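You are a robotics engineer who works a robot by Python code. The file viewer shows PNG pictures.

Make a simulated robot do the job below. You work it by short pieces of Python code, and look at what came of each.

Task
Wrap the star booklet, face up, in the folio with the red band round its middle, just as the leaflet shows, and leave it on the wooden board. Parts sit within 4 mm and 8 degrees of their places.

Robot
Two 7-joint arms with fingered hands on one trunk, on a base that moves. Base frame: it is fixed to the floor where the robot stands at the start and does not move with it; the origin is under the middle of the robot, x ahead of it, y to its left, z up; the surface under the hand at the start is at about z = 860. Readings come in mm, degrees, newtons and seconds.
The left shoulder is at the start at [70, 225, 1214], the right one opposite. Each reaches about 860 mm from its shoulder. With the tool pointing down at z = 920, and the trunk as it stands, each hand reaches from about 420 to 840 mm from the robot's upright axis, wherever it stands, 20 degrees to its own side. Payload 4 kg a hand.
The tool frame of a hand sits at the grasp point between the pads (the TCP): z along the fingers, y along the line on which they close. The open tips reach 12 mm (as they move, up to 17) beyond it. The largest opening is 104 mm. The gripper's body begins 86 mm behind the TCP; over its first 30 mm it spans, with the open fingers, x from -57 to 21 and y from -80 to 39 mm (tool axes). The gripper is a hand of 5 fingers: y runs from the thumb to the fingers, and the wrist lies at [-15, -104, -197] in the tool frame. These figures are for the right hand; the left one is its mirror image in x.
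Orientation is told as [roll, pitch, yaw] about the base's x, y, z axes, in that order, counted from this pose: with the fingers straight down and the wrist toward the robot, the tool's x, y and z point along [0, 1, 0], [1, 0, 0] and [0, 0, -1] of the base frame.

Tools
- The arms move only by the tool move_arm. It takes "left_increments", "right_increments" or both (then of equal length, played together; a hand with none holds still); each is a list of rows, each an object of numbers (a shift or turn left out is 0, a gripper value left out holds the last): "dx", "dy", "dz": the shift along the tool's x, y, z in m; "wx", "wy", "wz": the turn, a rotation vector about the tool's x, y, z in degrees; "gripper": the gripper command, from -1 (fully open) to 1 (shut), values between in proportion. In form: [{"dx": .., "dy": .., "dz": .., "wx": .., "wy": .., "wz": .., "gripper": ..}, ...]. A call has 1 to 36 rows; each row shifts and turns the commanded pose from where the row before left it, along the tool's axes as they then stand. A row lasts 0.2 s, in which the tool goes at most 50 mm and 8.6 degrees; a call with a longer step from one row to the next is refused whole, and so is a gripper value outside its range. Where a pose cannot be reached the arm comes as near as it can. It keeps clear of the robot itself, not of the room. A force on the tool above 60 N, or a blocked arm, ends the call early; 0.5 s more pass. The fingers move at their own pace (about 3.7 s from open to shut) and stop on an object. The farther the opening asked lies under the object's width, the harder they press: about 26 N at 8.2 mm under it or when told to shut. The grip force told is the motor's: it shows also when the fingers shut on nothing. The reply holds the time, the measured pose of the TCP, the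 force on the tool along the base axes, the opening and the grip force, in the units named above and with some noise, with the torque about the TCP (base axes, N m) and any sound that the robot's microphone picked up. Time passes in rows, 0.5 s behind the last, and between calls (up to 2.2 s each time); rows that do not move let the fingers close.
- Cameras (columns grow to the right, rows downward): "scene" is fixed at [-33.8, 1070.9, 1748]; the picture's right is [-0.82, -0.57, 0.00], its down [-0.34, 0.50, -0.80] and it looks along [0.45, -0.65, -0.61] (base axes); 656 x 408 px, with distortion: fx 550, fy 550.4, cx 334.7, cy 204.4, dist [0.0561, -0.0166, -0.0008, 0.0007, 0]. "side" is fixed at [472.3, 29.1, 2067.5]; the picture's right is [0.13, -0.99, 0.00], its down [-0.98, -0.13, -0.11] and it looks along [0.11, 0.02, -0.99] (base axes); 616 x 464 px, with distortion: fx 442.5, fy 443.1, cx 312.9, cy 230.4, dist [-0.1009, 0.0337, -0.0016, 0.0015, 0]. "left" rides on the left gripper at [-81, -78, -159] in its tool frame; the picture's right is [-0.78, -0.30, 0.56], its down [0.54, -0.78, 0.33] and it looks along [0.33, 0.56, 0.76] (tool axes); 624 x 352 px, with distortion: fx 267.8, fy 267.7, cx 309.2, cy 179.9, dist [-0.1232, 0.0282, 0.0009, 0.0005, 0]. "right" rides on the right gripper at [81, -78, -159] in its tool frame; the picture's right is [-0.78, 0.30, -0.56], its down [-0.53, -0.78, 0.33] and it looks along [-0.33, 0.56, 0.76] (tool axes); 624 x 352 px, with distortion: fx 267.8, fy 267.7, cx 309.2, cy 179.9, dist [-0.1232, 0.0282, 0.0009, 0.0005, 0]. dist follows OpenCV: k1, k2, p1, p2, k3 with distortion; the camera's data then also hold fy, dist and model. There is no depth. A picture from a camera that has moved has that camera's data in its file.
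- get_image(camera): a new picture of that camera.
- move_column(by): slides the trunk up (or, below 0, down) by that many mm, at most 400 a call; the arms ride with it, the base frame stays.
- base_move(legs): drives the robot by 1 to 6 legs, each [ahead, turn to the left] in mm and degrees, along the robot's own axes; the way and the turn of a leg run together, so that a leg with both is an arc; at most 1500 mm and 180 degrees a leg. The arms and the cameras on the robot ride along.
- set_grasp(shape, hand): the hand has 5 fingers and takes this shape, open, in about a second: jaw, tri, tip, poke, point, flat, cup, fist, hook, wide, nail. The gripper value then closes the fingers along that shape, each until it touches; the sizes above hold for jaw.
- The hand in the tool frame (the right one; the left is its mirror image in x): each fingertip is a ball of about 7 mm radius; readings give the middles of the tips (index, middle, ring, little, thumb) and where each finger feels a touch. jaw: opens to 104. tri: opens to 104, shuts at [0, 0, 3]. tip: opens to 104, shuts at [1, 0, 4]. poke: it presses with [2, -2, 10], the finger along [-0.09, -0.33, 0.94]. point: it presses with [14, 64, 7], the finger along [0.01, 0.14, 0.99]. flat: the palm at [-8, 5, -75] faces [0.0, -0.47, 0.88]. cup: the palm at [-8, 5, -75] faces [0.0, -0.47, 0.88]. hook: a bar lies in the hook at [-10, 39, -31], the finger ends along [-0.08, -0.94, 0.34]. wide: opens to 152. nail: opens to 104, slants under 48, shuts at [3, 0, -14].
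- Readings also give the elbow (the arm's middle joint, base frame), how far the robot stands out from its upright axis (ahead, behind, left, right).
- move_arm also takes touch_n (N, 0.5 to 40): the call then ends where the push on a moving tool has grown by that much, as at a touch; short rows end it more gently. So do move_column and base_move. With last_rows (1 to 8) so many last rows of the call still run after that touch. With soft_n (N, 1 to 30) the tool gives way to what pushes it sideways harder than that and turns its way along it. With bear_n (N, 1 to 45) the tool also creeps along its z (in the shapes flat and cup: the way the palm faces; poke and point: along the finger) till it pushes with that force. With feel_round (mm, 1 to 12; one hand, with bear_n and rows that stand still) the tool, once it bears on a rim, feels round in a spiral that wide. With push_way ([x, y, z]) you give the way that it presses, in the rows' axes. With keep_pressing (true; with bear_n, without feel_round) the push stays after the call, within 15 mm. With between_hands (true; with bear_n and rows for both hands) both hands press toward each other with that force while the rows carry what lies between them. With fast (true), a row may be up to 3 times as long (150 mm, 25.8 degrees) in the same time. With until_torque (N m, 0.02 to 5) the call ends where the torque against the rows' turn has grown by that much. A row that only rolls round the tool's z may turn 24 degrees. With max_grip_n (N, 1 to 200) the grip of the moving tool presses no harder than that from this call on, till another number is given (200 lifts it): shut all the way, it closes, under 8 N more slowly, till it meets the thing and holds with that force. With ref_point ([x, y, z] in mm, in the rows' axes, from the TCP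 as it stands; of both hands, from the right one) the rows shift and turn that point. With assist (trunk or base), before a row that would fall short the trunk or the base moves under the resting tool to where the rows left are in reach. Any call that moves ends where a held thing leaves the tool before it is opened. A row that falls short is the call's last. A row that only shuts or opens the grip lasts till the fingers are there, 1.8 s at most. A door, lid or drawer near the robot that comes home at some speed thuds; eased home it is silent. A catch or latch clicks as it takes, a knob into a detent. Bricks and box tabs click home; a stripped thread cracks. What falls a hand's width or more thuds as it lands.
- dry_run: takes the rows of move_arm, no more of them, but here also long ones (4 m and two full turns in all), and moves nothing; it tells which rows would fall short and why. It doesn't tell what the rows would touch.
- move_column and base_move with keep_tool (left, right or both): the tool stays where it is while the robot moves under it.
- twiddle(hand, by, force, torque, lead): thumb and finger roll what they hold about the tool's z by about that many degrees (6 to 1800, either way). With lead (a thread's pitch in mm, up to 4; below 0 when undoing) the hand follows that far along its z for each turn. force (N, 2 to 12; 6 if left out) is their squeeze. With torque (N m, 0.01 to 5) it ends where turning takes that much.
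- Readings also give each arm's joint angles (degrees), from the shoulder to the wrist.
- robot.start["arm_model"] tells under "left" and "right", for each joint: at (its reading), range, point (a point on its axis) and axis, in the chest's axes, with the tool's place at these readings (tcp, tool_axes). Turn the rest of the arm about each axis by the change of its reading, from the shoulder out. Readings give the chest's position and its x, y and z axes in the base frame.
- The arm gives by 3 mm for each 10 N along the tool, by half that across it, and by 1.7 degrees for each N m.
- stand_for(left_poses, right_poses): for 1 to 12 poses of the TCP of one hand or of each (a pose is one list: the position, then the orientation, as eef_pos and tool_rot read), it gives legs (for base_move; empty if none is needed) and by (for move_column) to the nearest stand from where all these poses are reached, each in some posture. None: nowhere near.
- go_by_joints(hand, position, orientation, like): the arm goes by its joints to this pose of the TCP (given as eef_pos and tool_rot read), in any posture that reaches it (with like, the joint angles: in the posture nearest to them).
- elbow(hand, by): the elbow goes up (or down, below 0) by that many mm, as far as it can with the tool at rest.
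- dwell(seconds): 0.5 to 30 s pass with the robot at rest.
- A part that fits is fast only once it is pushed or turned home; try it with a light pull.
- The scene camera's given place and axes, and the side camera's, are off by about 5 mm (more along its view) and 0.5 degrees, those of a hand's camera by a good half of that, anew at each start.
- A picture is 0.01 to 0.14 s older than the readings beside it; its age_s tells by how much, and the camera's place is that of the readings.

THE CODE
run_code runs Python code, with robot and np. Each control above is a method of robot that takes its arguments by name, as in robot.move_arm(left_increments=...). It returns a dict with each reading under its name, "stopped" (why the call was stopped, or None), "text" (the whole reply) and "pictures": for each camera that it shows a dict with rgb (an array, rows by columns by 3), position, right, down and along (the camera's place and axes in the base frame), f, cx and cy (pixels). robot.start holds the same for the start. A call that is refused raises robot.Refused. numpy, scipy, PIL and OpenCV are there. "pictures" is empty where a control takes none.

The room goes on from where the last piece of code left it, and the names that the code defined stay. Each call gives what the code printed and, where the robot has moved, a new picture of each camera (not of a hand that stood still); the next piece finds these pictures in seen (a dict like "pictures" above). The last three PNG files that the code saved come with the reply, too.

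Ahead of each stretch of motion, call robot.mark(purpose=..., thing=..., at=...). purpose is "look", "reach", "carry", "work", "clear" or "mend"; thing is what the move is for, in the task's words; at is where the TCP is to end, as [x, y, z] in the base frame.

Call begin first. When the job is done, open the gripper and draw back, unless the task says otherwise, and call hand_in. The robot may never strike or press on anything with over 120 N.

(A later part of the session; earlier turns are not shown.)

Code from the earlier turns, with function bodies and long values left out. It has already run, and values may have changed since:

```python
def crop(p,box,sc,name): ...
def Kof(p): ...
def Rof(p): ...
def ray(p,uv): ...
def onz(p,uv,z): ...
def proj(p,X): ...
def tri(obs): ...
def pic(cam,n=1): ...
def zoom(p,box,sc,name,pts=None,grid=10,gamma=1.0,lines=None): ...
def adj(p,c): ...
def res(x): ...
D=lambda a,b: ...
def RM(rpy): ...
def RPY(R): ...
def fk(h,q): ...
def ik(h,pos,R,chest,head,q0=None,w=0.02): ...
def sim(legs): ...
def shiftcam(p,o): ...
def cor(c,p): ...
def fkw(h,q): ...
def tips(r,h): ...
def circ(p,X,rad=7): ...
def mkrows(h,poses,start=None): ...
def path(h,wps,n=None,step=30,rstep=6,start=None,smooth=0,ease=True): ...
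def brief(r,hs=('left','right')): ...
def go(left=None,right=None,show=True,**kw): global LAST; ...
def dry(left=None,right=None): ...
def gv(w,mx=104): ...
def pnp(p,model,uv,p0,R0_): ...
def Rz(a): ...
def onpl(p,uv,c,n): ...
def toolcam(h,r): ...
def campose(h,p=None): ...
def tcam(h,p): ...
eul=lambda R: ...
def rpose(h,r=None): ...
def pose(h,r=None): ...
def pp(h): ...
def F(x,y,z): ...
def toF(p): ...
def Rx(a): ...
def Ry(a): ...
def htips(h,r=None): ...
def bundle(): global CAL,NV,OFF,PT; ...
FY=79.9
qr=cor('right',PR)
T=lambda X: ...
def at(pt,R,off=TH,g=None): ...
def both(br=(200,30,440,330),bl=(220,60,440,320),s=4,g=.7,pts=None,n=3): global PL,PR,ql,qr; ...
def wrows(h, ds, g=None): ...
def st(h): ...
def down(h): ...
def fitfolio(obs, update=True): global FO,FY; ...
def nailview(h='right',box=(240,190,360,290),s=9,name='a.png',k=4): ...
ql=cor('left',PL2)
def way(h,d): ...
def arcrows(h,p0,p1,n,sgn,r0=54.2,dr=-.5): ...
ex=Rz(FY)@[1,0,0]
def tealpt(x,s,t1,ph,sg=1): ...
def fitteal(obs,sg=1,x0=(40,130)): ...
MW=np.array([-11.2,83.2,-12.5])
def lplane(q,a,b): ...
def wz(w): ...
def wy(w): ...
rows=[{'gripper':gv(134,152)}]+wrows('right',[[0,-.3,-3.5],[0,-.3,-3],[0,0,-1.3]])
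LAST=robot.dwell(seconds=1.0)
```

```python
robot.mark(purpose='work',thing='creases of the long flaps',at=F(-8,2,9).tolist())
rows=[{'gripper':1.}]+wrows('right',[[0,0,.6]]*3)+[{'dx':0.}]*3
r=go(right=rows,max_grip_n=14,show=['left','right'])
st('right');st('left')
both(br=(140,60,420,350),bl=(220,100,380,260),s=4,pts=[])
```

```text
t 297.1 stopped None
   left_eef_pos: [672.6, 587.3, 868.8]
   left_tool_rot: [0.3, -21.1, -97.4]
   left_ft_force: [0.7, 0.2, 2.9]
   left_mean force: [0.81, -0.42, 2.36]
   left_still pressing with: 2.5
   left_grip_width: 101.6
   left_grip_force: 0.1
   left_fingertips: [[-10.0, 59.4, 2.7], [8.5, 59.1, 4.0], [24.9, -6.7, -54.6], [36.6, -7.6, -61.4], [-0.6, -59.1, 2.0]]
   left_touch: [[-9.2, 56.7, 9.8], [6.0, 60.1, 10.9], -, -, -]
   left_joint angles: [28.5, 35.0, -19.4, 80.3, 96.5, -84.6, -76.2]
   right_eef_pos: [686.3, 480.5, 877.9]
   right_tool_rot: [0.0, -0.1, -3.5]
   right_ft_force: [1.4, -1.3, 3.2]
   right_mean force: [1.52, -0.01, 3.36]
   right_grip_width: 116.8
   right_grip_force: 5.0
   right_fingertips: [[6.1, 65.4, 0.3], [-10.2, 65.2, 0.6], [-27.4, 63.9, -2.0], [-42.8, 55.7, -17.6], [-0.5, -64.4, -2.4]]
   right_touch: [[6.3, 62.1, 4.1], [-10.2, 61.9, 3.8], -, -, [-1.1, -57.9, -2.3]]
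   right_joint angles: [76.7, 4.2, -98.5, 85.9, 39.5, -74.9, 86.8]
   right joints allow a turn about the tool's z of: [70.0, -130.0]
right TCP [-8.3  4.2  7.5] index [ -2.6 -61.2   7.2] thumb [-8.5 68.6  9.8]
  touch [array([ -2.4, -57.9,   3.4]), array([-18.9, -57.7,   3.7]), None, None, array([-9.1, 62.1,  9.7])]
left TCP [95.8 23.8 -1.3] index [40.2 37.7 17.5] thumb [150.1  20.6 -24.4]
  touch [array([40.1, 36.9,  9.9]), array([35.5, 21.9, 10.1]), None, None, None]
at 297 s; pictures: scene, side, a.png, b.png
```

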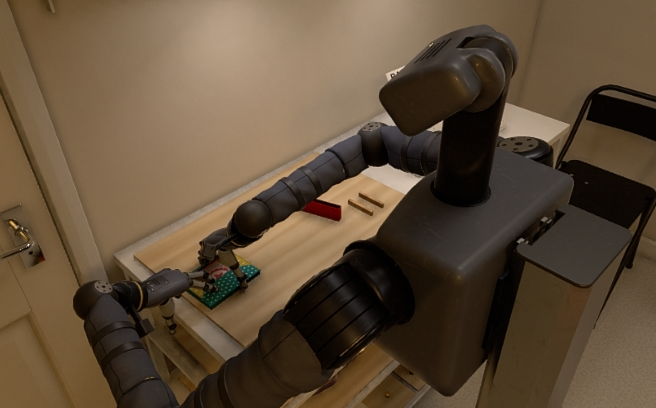

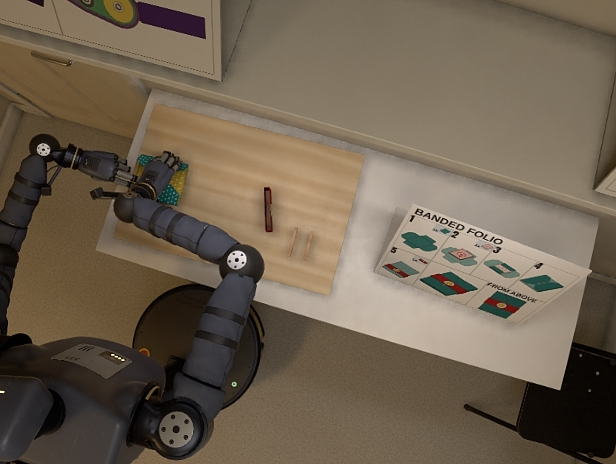

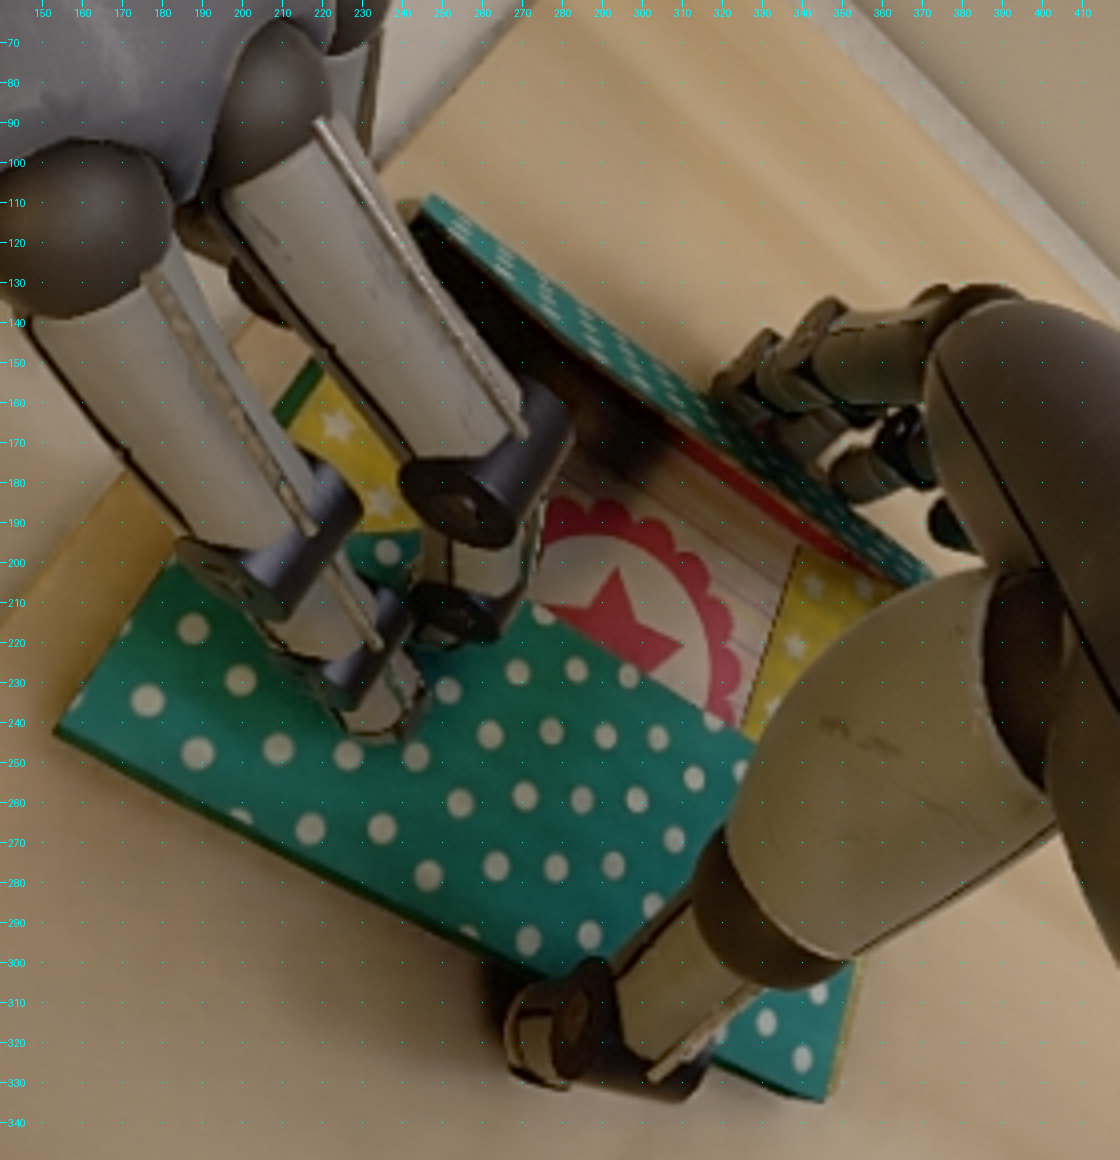

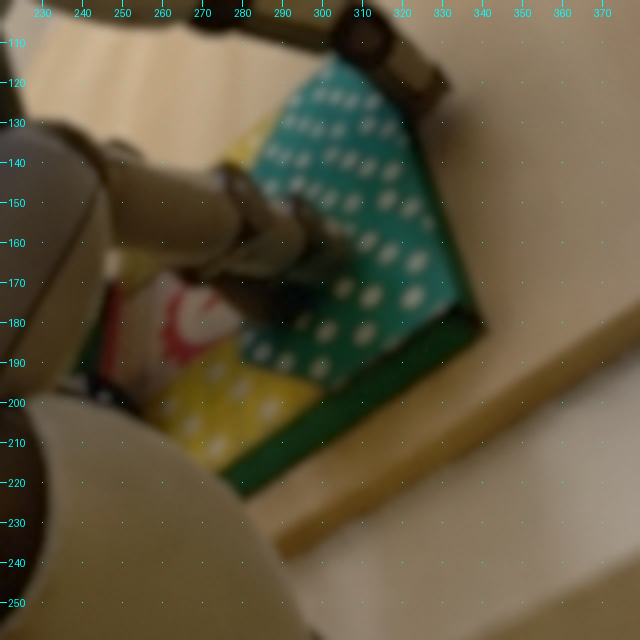

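```python
rows=wrows('right',[[0,0,.55]]*7)
for rw in rows: rw['wx']=-.25
r=go(right=rows+[{'dx':0.}]*4,show=['left','right'])
st('right');st('left')
both(br=(140,60,420,350),bl=(220,100,380,260),s=4,pts=[])
```

```text
t 299.8 stopped None
   left_eef_pos: [672.5, 587.3, 868.9]
   left_tool_rot: [0.3, -21.2, -97.3]
   left_ft_force: [0.8, -1.3, 3.3]
   left_mean force: [1.37, -0.12, 2.51]
   left_still pressing with: 2.5
   left_grip_width: 102.3
   left_grip_force: 0.0
   left_fingertips: [[-10.0, 59.4, 2.7], [8.5, 59.1, 4.0], [24.9, -6.7, -54.6], [36.6, -7.6, -61.4], [-0.6, -59.1, 2.0]]
   left_touch: [-, [5.4, 59.7, 12.1], -, -, -]
   left_joint angles: [28.5, 35.0, -19.4, 80.3, 96.5, -84.6, -76.2]
   right_eef_pos: [687.9, 480.4, 880.6]
   right_tool_rot: [0.1, -2.0, -3.6]
   right_ft_force: [0.4, -0.5, 2.8]
   right_mean force: [-0.75, -0.07, 1.64]
   right_grip_width: 113.2
   right_grip_force: 5.4
   right_fingertips: [[5.8, 61.4, 1.0], [-11.0, 63.4, 1.9], [-27.4, 63.9, -2.0], [-42.8, 55.7, -17.6], [0.4, -62.8, -1.4]]
   right_touch: [[5.8, 58.9, 5.0], [-10.4, 59.8, 5.9], -, -, [0.2, -57.2, -0.5]]
   right_joint angles: [76.8, 4.5, -98.8, 87.3, 37.5, -75.3, 88.2]
   right joints allow a turn about the tool's z of: [70.0, -140.0]
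right TCP [-9.1  4.   9.7] index [ -3.7 -57.5  10.6] thumb [-8.3 66.8  9. ]
  touch [array([ -3.7, -55.1,   6.6]), array([-19.9, -55.9,   5.6]), None, None, array([-8.6, 61.2,  8.3])]
left TCP [95.8 23.9 -1.3] index [40.2 37.8 17.6] thumb [150.1  20.8 -24.4]
  touch [None, array([35.5, 22.6,  9. ]), None, None, None]
at 300 s; pictures: scene, right, side, a.png, b.png
```

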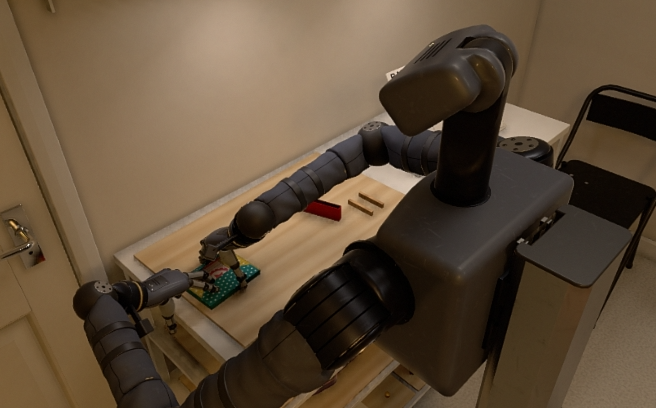

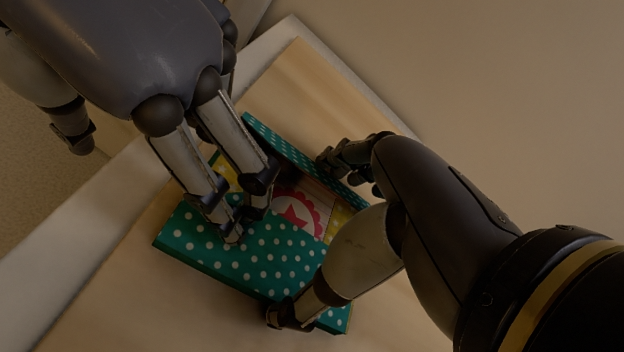

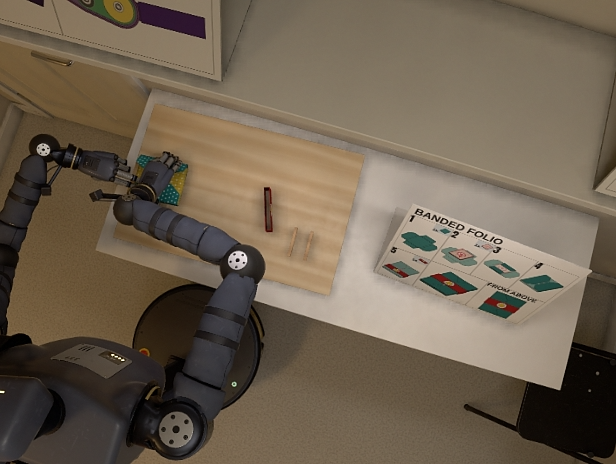

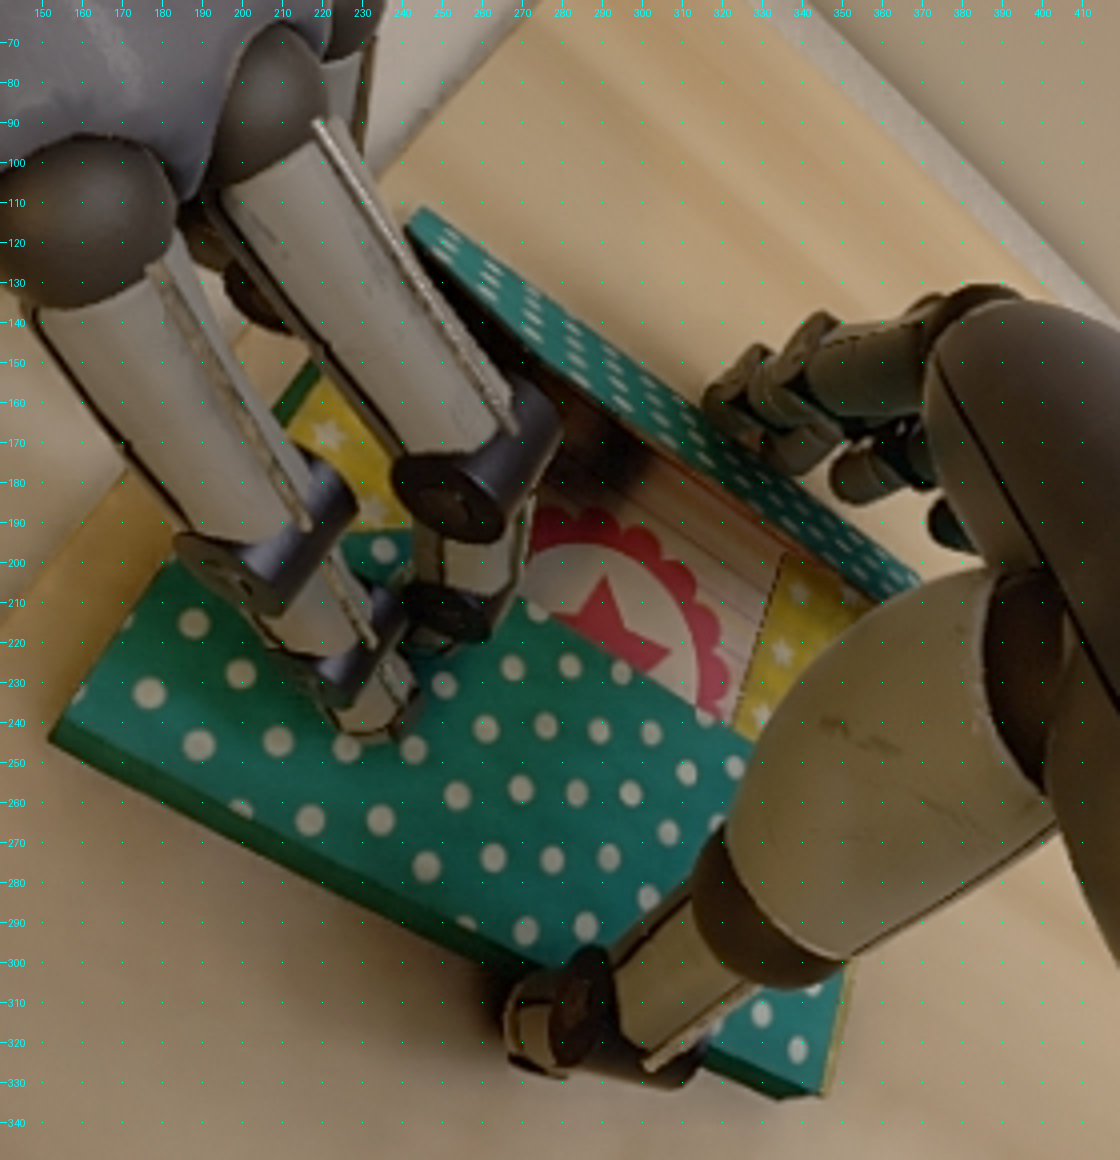

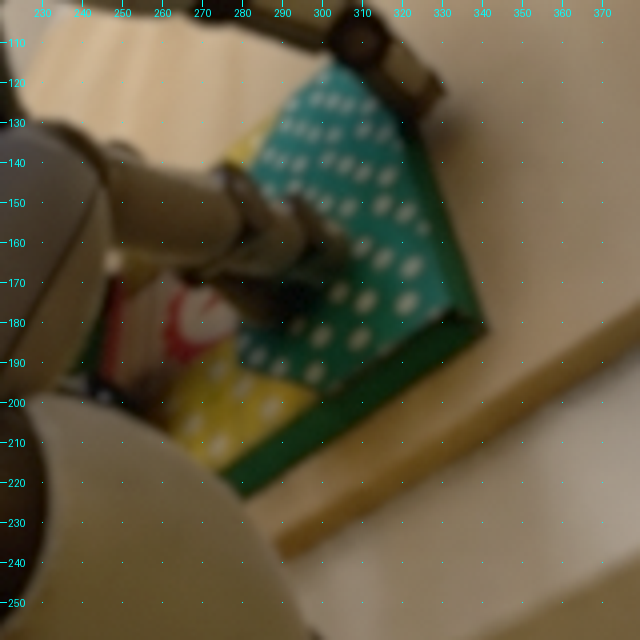

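```python
for nm,q,uv,x in [('ohL',ql,(333,176),72),('bNL',ql,(341.5,181.5),72),('n1',ql,(300,198.5),72),('ysp bottom',ql,(280.5,224),72)]:
    print(nm,toF(onpl(q,uv,F(x,0,0),ex)))
for nm,q,uv,z in [('bNL',qr,(151.5,244),-.5),('bNR',qr,(334,334.5),-.5),('ohL',qr,(155,239),10.6),('ohR',qr,(344,333),10.6),('edge',qr,(270,208.5),9.3),('edge',qr,(329,245),9.3),('bNL L',ql,(341.5,181.5),-.5),('ysp L',ql,(280.5,224),-.5)]:
    print(nm,toF(onz(q,uv,870+z)))
zoom(qr,(135,195,205,265),12,'a.png',gamma=.55)
```

```text
ohL [72. 56.  7.]
bNL [72.  57.8 -1.7]
n1 [72.  24.5  8.3]
ysp bottom [72.  -4.6 -0.6]
bNL [76.7 59.6 -0.5]
bNR [-62.6  63.6  -0.5]
ohL [76.4 58.5 10.6]
ohR [-62.1  62.   10.6]
edge [23.1  5.9  9.3]
edge [-31.8   6.9   9.3]
bNL L [73.7 58.2 -0.5]
ysp L [72.1 -4.5 -0.5]
at 300 s; pictures: a.png
```

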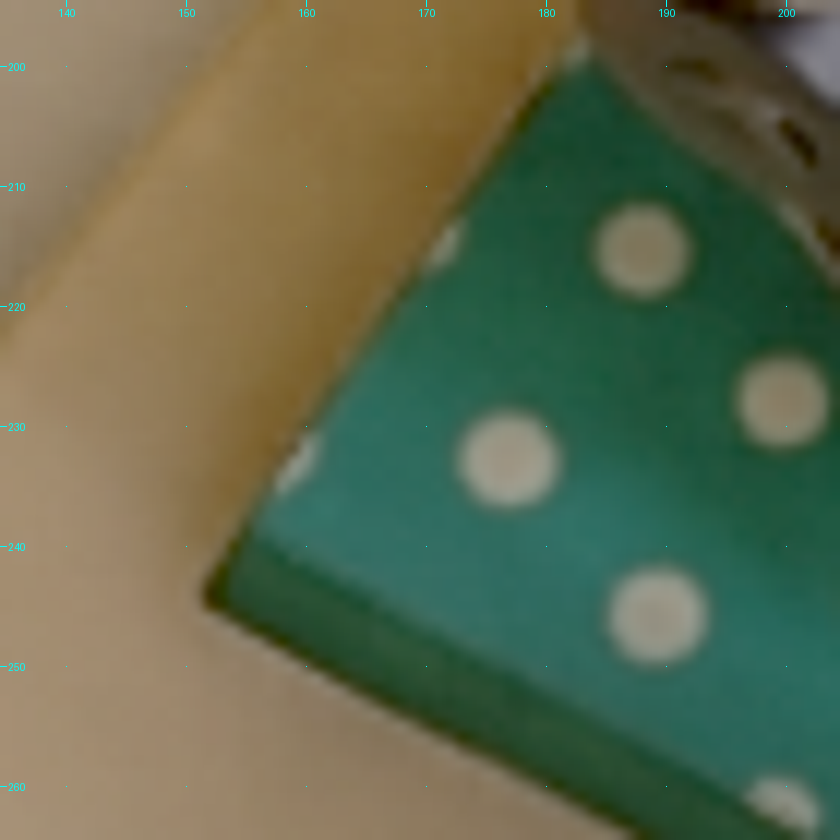

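```python
FO=F(5,5.8,0);FY-=1.6;RW=RM([0,0,FY-90]);ex=Rz(FY)@[1,0,0];ey=Rz(FY)@[0,1,0];print(FO,FY)
robot.mark(purpose='work',thing='far long flap of the folio',at=at(F(-19,-15,16),RW,MW)[0].tolist())
r=go(left=[{'dx':0.}]*3,bear_n=10,push_way=down('left'),keep_pressing=True)
wp=[(-66,14,122),(-63,20,130),(-56,26,138),(-47,30.5,146),(-38,32,152),(-32,31,152)]
P=[at(F(-10,y,z),RW@Rx(-1),np.array([0,wy(w),wz(w)]),gv(w,152)) for y,z,w in wp]
for p,(y,z,w) in zip(P,wp): print(toF(p[0]),toF(p[0]+p[1]@[0,-wy(w-8),wz(w-8)]),toF(p[0]+p[1]@[0,wy(w-8),wz(w-8)]))
rows=[{'gripper':gv(122,152)}]+mkrows('right',P)
r=go(right=rows,max_grip_n=8,show=['left','right']);st('right')
pts=[(-28,28),(-24.5,25.5),(-21.5,23),(-19,20.5),(-17,18),(-15,15.5),(-13.5,13)]
P=[at(F(-19,y,z),RW,MW) for y,z in pts]
if r['stopped'] is None:
    r=go(right=mkrows('right',P)+[{'dx':0.}]*2,touch_n=8,show=['left','right'])
print(toF(htips('right')));st('right');st('left')
both(br=(180,60,400,300),bl=(220,100,380,260),s=5,pts=[])
PS=pic('side',3);qs=cor('side',PS);zoom(qs,(110,135,210,225),10,'c.png',gamma=.7)
```

```text
[685.9 494.6 870. ] 85.09208993944803
t 300.9 stopped None
   left_eef_pos: [672.0, 586.3, 866.6]
   left_tool_rot: [0.6, -21.9, -97.3]
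   left_ft_force: [1.7, 2.1, 9.5]
   left_mean force: [0.92, 1.06, 6.12]
   left_still pressing with: 10
   left_grip_width: 103.8
   left_grip_force: 0.2
   left_fingertips: [[-10.0, 59.4, 2.7], [7.9, 60.6, 4.0], [24.9, -6.7, -54.6], [36.6, -7.6, -61.4], [-0.6, -59.1, 2.0]]
   left_touch: [[-9.1, 57.1, 7.9], [5.5, 62.2, 11.4], -, -, -]
   left_joint angles: [28.2, 34.8, -19.1, 79.8, 96.9, -84.5, -77.0]
   left joints allow a turn about the tool's z of: [110.0, -150.0]
[-10.    2.2   9.6] [-10.   66.5   8.9] [-10.  -62.   11.2]
[-10.    9.2  12.8] [-10.   77.5  14.8] [-10.  -59.   17.2]
[-10.   20.1  16. ] [-10.   92.5  20.7] [-10.  -52.   23.2]
[-10.   33.1  17.7] [-10.  109.5  25. ] [-10.  -43.   27.7]
[-10.   45.1  17. ] [-10.  124.5  26.4] [-10.  -34.   29.2]
[-10.   51.1  16. ] [-10.  130.5  25.4] [-10.  -28.   28.2]
t 303.4 stopped None
   left_eef_pos: [671.7, 586.0, 866.4]
   left_tool_rot: [0.6, -22.1, -97.4]
   left_ft_force: [1.2, 1.3, 10.0]
   left_still pressing with: 10
   left_grip_width: 103.8
   left_grip_force: 0.1
   left_fingertips: [[-10.0, 59.4, 2.7], [8.0, 59.1, 4.1], [24.9, -6.7, -54.6], [36.6, -7.6, -61.4], [-0.6, -59.1, 2.0]]
   left_touch: [[-9.4, 55.6, 8.5], [5.5, 62.0, 10.8], -, -, -]
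   left_joint angles: [28.1, 34.7, -19.1, 79.6, 97.1, -84.5, -77.4]
   right_eef_pos: [632.8, 488.5, 886.2]
   right_tool_rot: [0.1, -1.2, -4.7]
   right_ft_force: [0.4, 0.7, 0.5]
   right_grip_width: 152.4
   right_grip_force: 0.1
   right_fingertips: [[5.6, 82.9, -14.7], [-10.8, 84.3, -13.3], [-28.1, 83.1, -16.9], [-44.8, 77.1, -37.0], [0.1, -84.0, -15.0]]
   right_joint angles: [76.7, 5.1, -99.7, 97.4, 36.9, -83.0, 95.5]
   right joints allow a turn about the tool's z of: [90.0, -70.0]
right TCP [-11.7  51.4  15.3] index [ -5.8 -31.2  31.4] thumb [-11.9 135.7  28.9]
t 305.8 stopped None
   left_eef_pos: [672.3, 585.5, 866.8]
   left_tool_rot: [0.6, -22.1, -97.5]
   left_ft_force: [-0.1, -0.3, 9.3]
   left_mean force: [-0.4, 0.03, 9.49]
   left_still pressing with: 10
   left_grip_width: 103.2
   left_grip_force: 0.0
   left_fingertips: [[-8.9, 58.5, 2.8], [8.9, 59.1, 4.1], [24.9, -6.7, -54.6], [36.6, -7.6, -61.4], [-0.6, -59.1, 2.0]]
   left_touch: [[-8.8, 56.0, 8.2], [4.9, 62.3, 10.8], -, -, -]
   left_joint angles: [28.2, 34.7, -19.1, 79.6, 97.1, -84.6, -77.4]
   right_eef_pos: [616.9, 493.3, 874.1]
   right_tool_rot: [-0.5, -1.0, -4.8]
   right_ft_force: [2.8, -0.6, 6.0]
   right_mean force: [2.84, -0.23, 4.89]
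   right_grip_width: 151.5
   right_grip_force: 0.0
   right_fingertips: [[5.9, 82.2, -13.9], [-11.2, 85.2, -14.2], [-28.1, 83.1, -16.9], [-46.1, 76.8, -36.1], [0.1, -84.0, -15.0]]
   right_touch: [[6.0, 82.2, -9.2], [-9.9, 88.4, -8.0], -, -, -]
   right_joint angles: [75.0, 4.1, -100.7, 98.4, 35.1, -85.0, 97.6]
   right joints allow a turn about the tool's z of: [80.0, -70.0]
[[ -2.2 -15.   17.6]
 [-19.3 -18.   18. ]
 [-36.2 -15.8  20.8]
 [-54.1  -9.1  39.9]
 [ -7.7 151.2  15.8]]
right TCP [-8.  66.9  2.3] index [ -2.2 -15.   17.6] thumb [ -7.7 151.2  15.8]
  touch [array([ -2.1, -15.1,  12.9]), array([-18. , -21.3,  11.9]), None, None, None]
left TCP [90.  21.8 -2.1] index [35.1 33.2 17.2] thumb [144.   19.9 -26.1]
  touch [array([35.4, 33. , 11.3]), array([28. , 19.6, 11.3]), None, None, None]
at 306 s; pictures: scene, right, side, a.png, b.png, c.png
```

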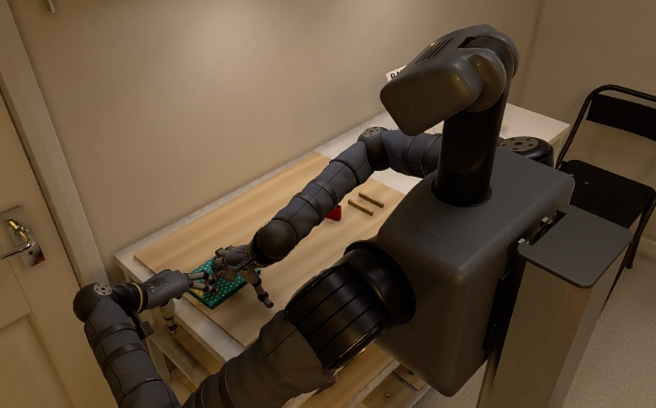

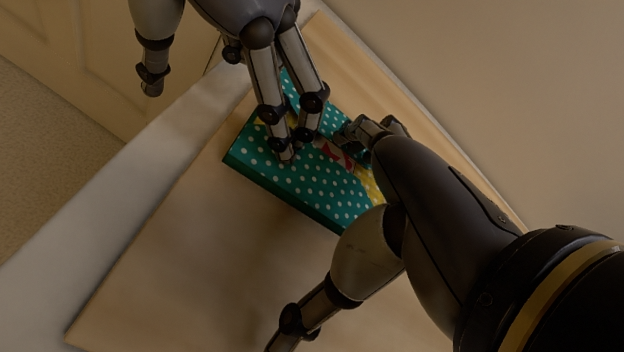

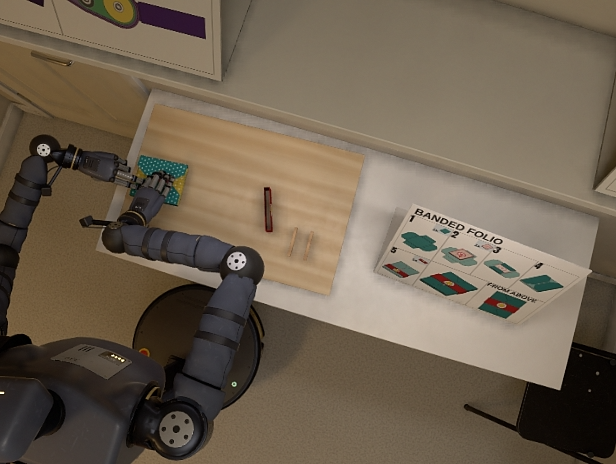

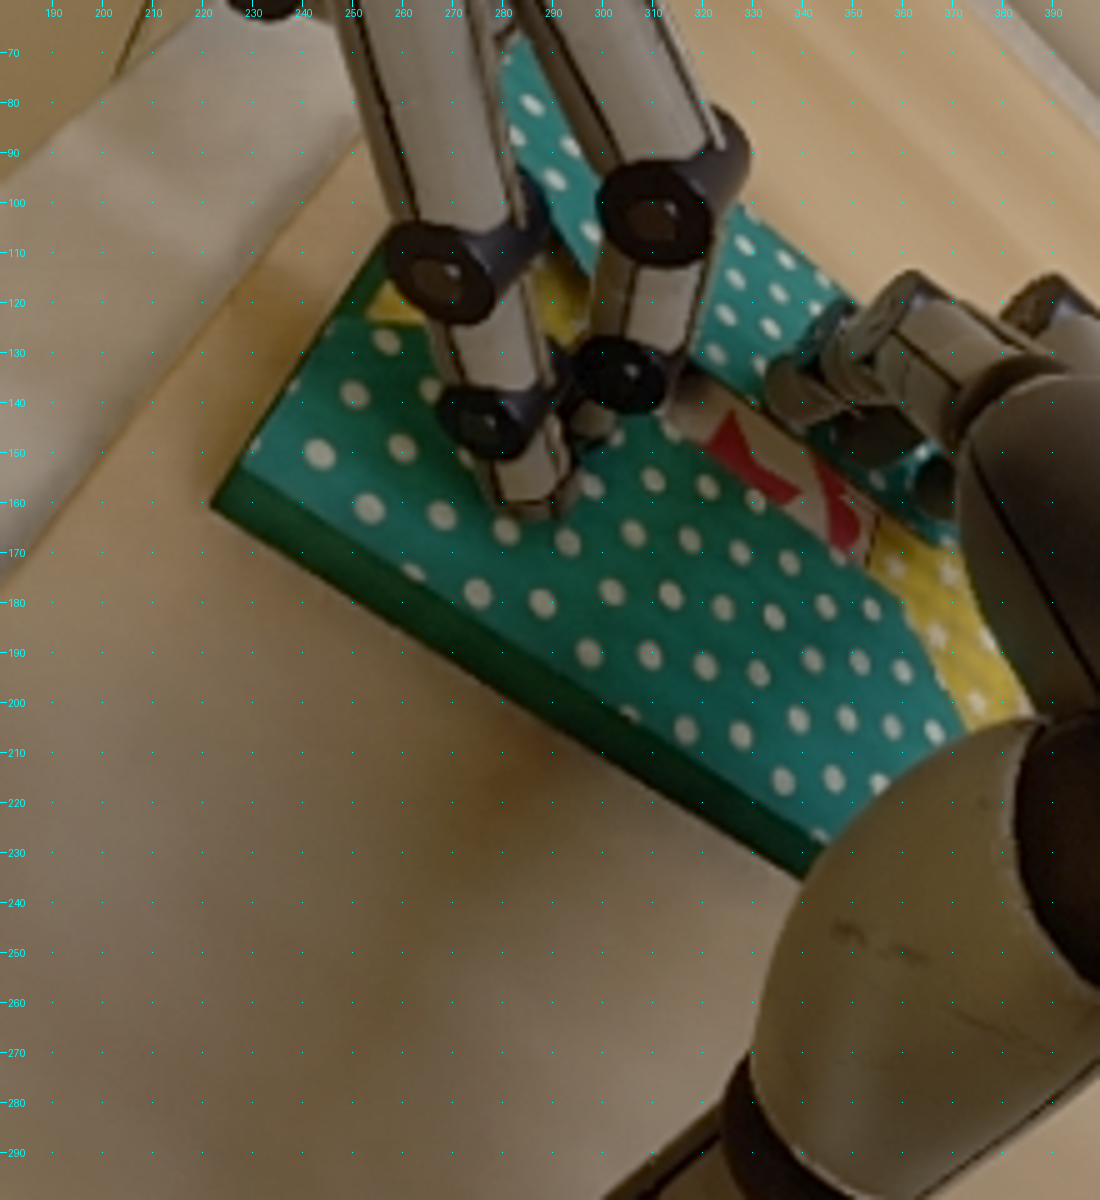

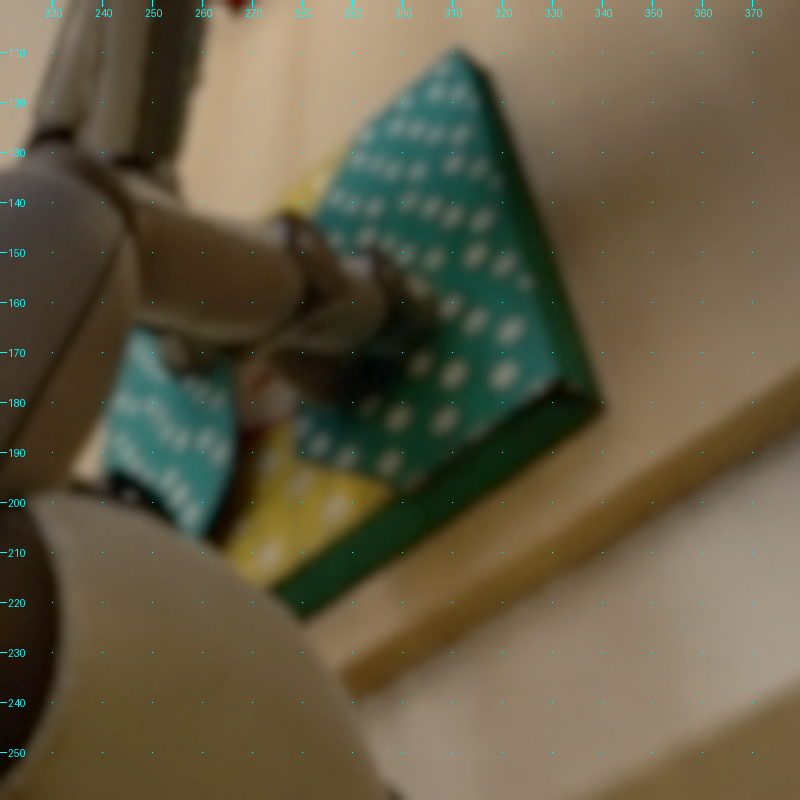

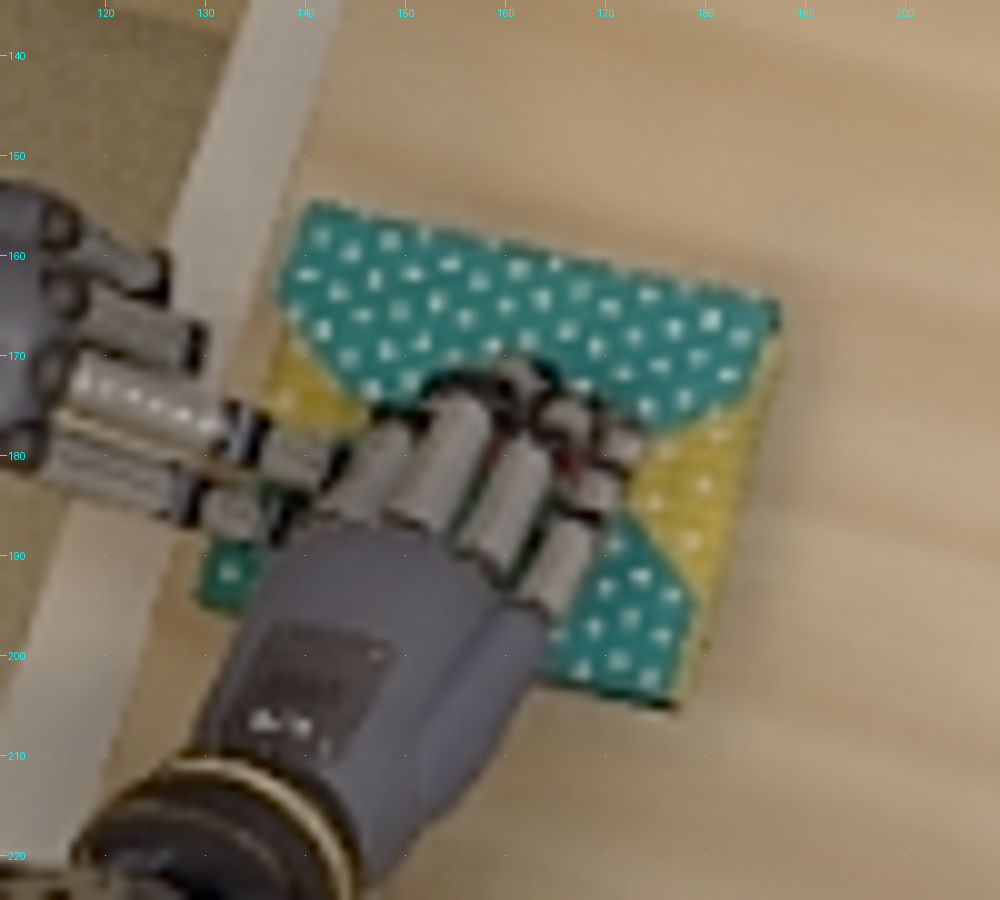

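```python
print('n2',toF(onz(ql,(279,192),870+9.3)),'f2',toF(onz(ql,(266.5,193),870+14)),toF(onz(ql,(266.5,193),870+12)))
print('bNL',toF(onz(ql,(340.5,181),869.5)),'bNR',toF(onz(ql,(317,114),869.5)))
print('R: bNL',toF(onz(qr,(221.5,160.5),869.5)),toF(onz(qr,(339,235),869.5)),'near edge',toF(onz(qr,(312,141.5),879.5)),toF(onz(qr,(360,178.5),879.5)),'far',toF(onz(qr,(318,131),883.5)),toF(onz(qr,(366,168),883.5)))
print(toF(htips('left')[:2]))
print('left index seen from right',toF(onz(qr,(285.5,156),887)))
print('board edge',toF(onz(qr,(182,174),869)),toF(onz(qr,(251,87),869)),toF(onz(qr,(65,337),869)),toF(onz(qr,(319,11),869)))
```

```text
n2 [40.2  0.9  9.3] f2 [ 36.1 -10.1  14. ] [ 32.2 -12.3  12. ]
bNL [66.7 55.1 -0.5] bNR [-74.4  54.   -0.5]
R: bNL [69.2 56.3 -0.5] [-39.2  56.1  -0.5] near edge [17.   0.1  9.5] [-39.4   0.6   9.5] far [ 17.1 -10.1  13.5] [-40.5 -10.9  13.5]
[[35.1 33.2 17.2]
 [33.3 15.4 16.4]]
left index seen from right [34.5 35.  17. ]
board edge [85.1 79.5 -1. ] [ 81.9 -18.6  -1. ] [ 87.9 176.9  -1. ] [  73.  -209.6   -1. ]
at 306 s; pictures: none, as the robot has not moved
```

```python
robot.mark(purpose='work',thing='both long flaps of the folio',at=(pose('left')[0]-26*ey+[0,0,4]).tolist())
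rows=wrows('left',[[0,0,6],[.3,-3,5],[.3,-7,2.5],[.3,-8,0],[0,-6,0],[0,-3,0]])
r=go(left=rows,show=['left','right']);st('left');print(toF(htips('left')[:2]))
both(br=(240,80,400,220),bl=(220,110,360,250),s=7,pts=[])
```

```text
t 307.5 stopped None
   left_eef_pos: [699.8, 585.0, 874.8]
   left_tool_rot: [0.2, -20.8, -97.6]
   left_ft_force: [0.1, -0.4, -0.7]
   left_grip_width: 102.2
   left_grip_force: 0.1
   left_fingertips: [[-8.7, 58.5, 3.0], [8.5, 60.5, 3.0], [24.9, -6.7, -54.6], [36.6, -7.6, -61.4], [-0.6, -59.1, 2.0]]
   left_joint angles: [34.3, 32.8, -21.0, 73.2, 95.5, -86.7, -77.8]
   right_eef_pos: [617.9, 493.5, 874.9]
   right_tool_rot: [-0.4, -1.5, -5.0]
   right_ft_force: [1.7, -1.1, 7.7]
   right_grip_width: 151.6
   right_grip_force: 0.0
   right_fingertips: [[6.4, 81.6, -14.0], [-10.8, 81.0, -13.4], [-28.1, 83.1, -16.9], [-46.1, 76.8, -36.1], [0.1, -84.0, -15.0]]
   right_touch: [-, [-8.0, 86.0, -6.3], -, -, -]
   right_joint angles: [75.1, 4.0, -100.8, 98.7, 34.9, -85.2, 97.9]
   left joints allow a turn about the tool's z of: [110.0, -220.0]
left TCP [90.6 -5.8  6.6] index [35.3  5.3 24.5] thumb [145.2  -7.6 -16.2]
[[ 35.3   5.3  24.5]
 [ 32.7 -11.8  25.3]]
at 307 s; pictures: scene, left, side, a.png, b.png
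```

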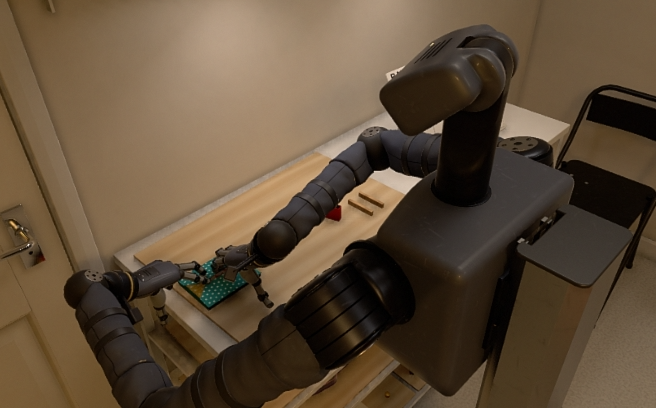

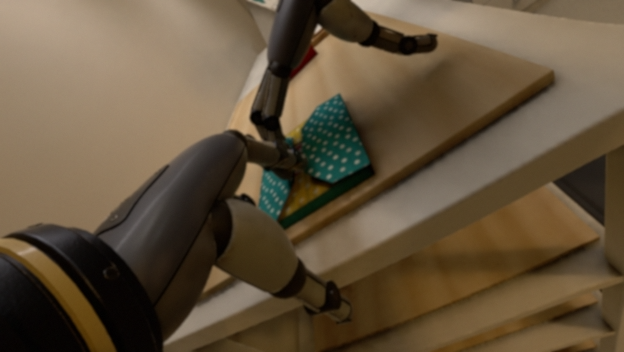

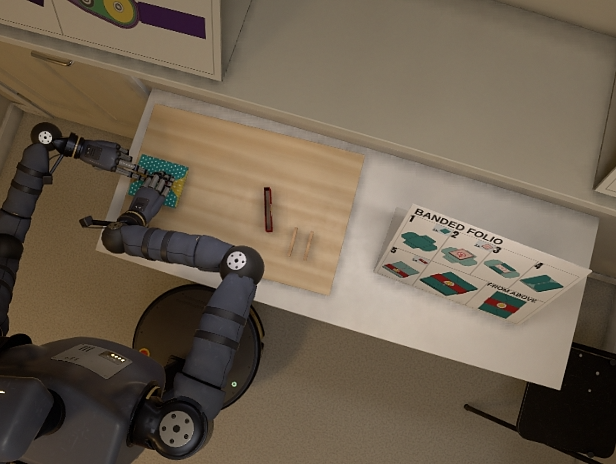

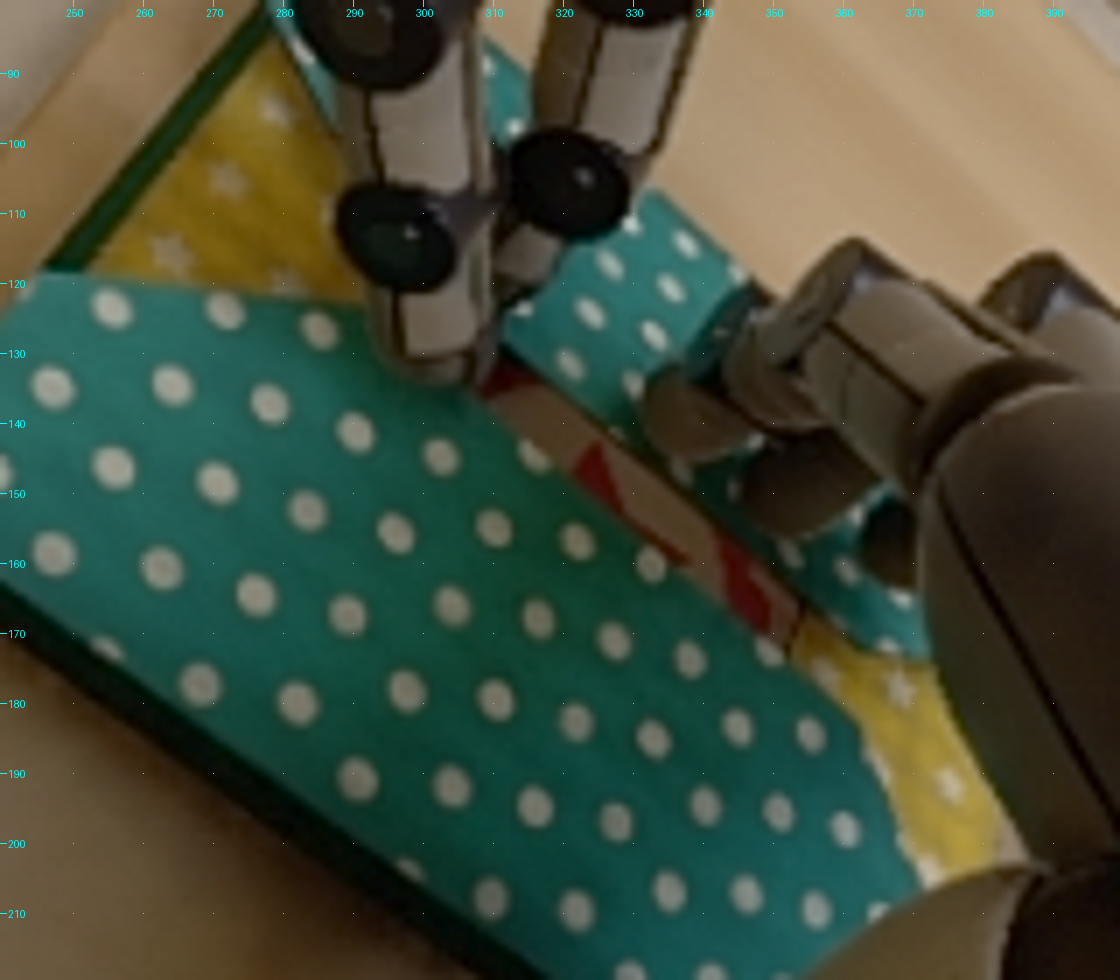

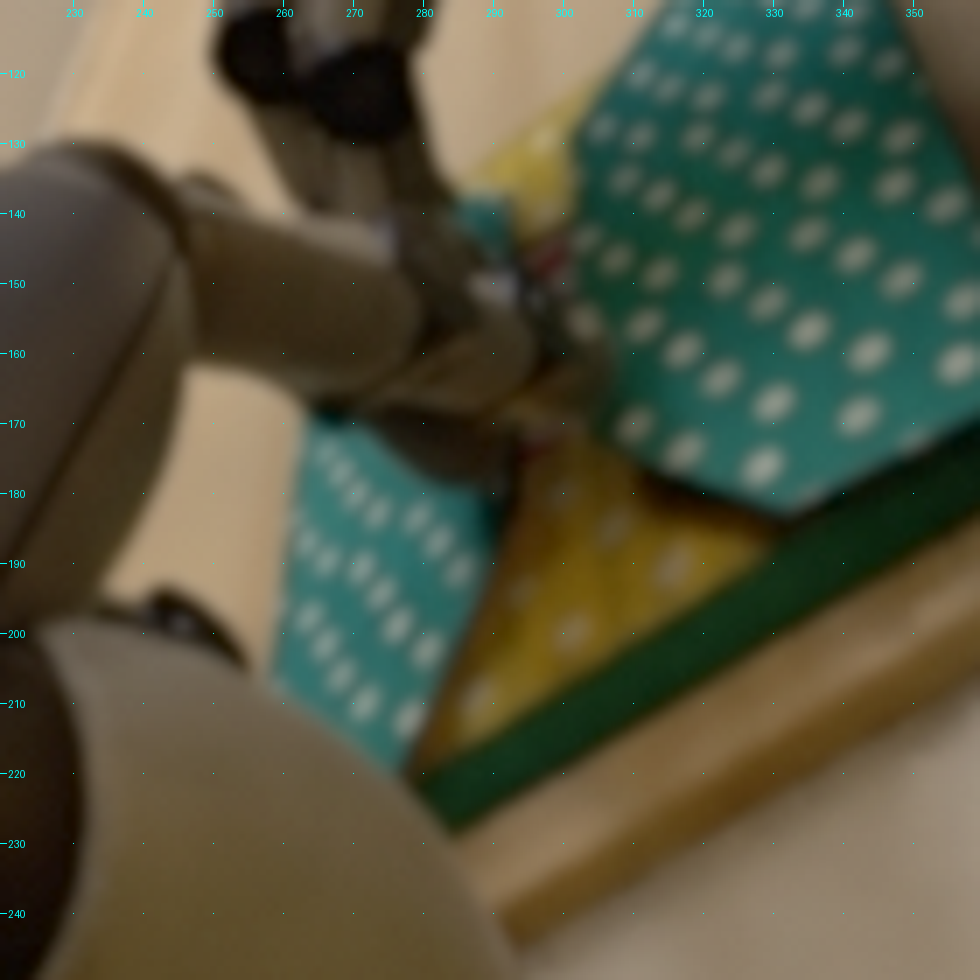

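```python
for z in (14,16,18):
    print(z,'near L',toF(onz(ql,(301.5,130),870+z))[:2],toF(onz(ql,(301.5,168),870+z))[:2],'R',toF(onz(qr,(308,137),870+z))[:2],toF(onz(qr,(362,183),870+z))[:2])
for z in (12,14):
    print(z,'far L',toF(onz(ql,(292.5,138),870+z))[:2],toF(onz(ql,(293.5,180),870+z))[:2],'R',toF(onz(qr,(312,128.5),870+z))[:2],toF(onz(qr,(363,173),870+z))[:2])
print(toF(htips('left')[:2]))
zoom(ql,(250,80,390,240),7,'b.png',gamma=.6);zoom(qr,(200,50,400,260),5,'a.png',gamma=.6)
```

```text
14 near L [-42.8   6.6] [25.8 -1.3] R [23.7  3.3] [-39.6   7.9]
16 near L [-38.    7.8] [29.3  0. ] R [24.5  5.3] [-38.    9.9]
18 near L [-33.2   8.9] [32.9  1.3] R [25.2  7.3] [-36.5  11.9]
12 far L [-46.   -8.1] [ 30.9 -13. ] R [22.7 -9.8] [-39.9  -5. ]
14 far L [-41.2  -6.7] [ 34.3 -11.6] R [23.4 -7.7] [-38.4  -2.9]
[[ 35.3   5.3  24.5]
 [ 32.7 -11.8  25.3]]
at 307 s; pictures: b.png, a.png
```

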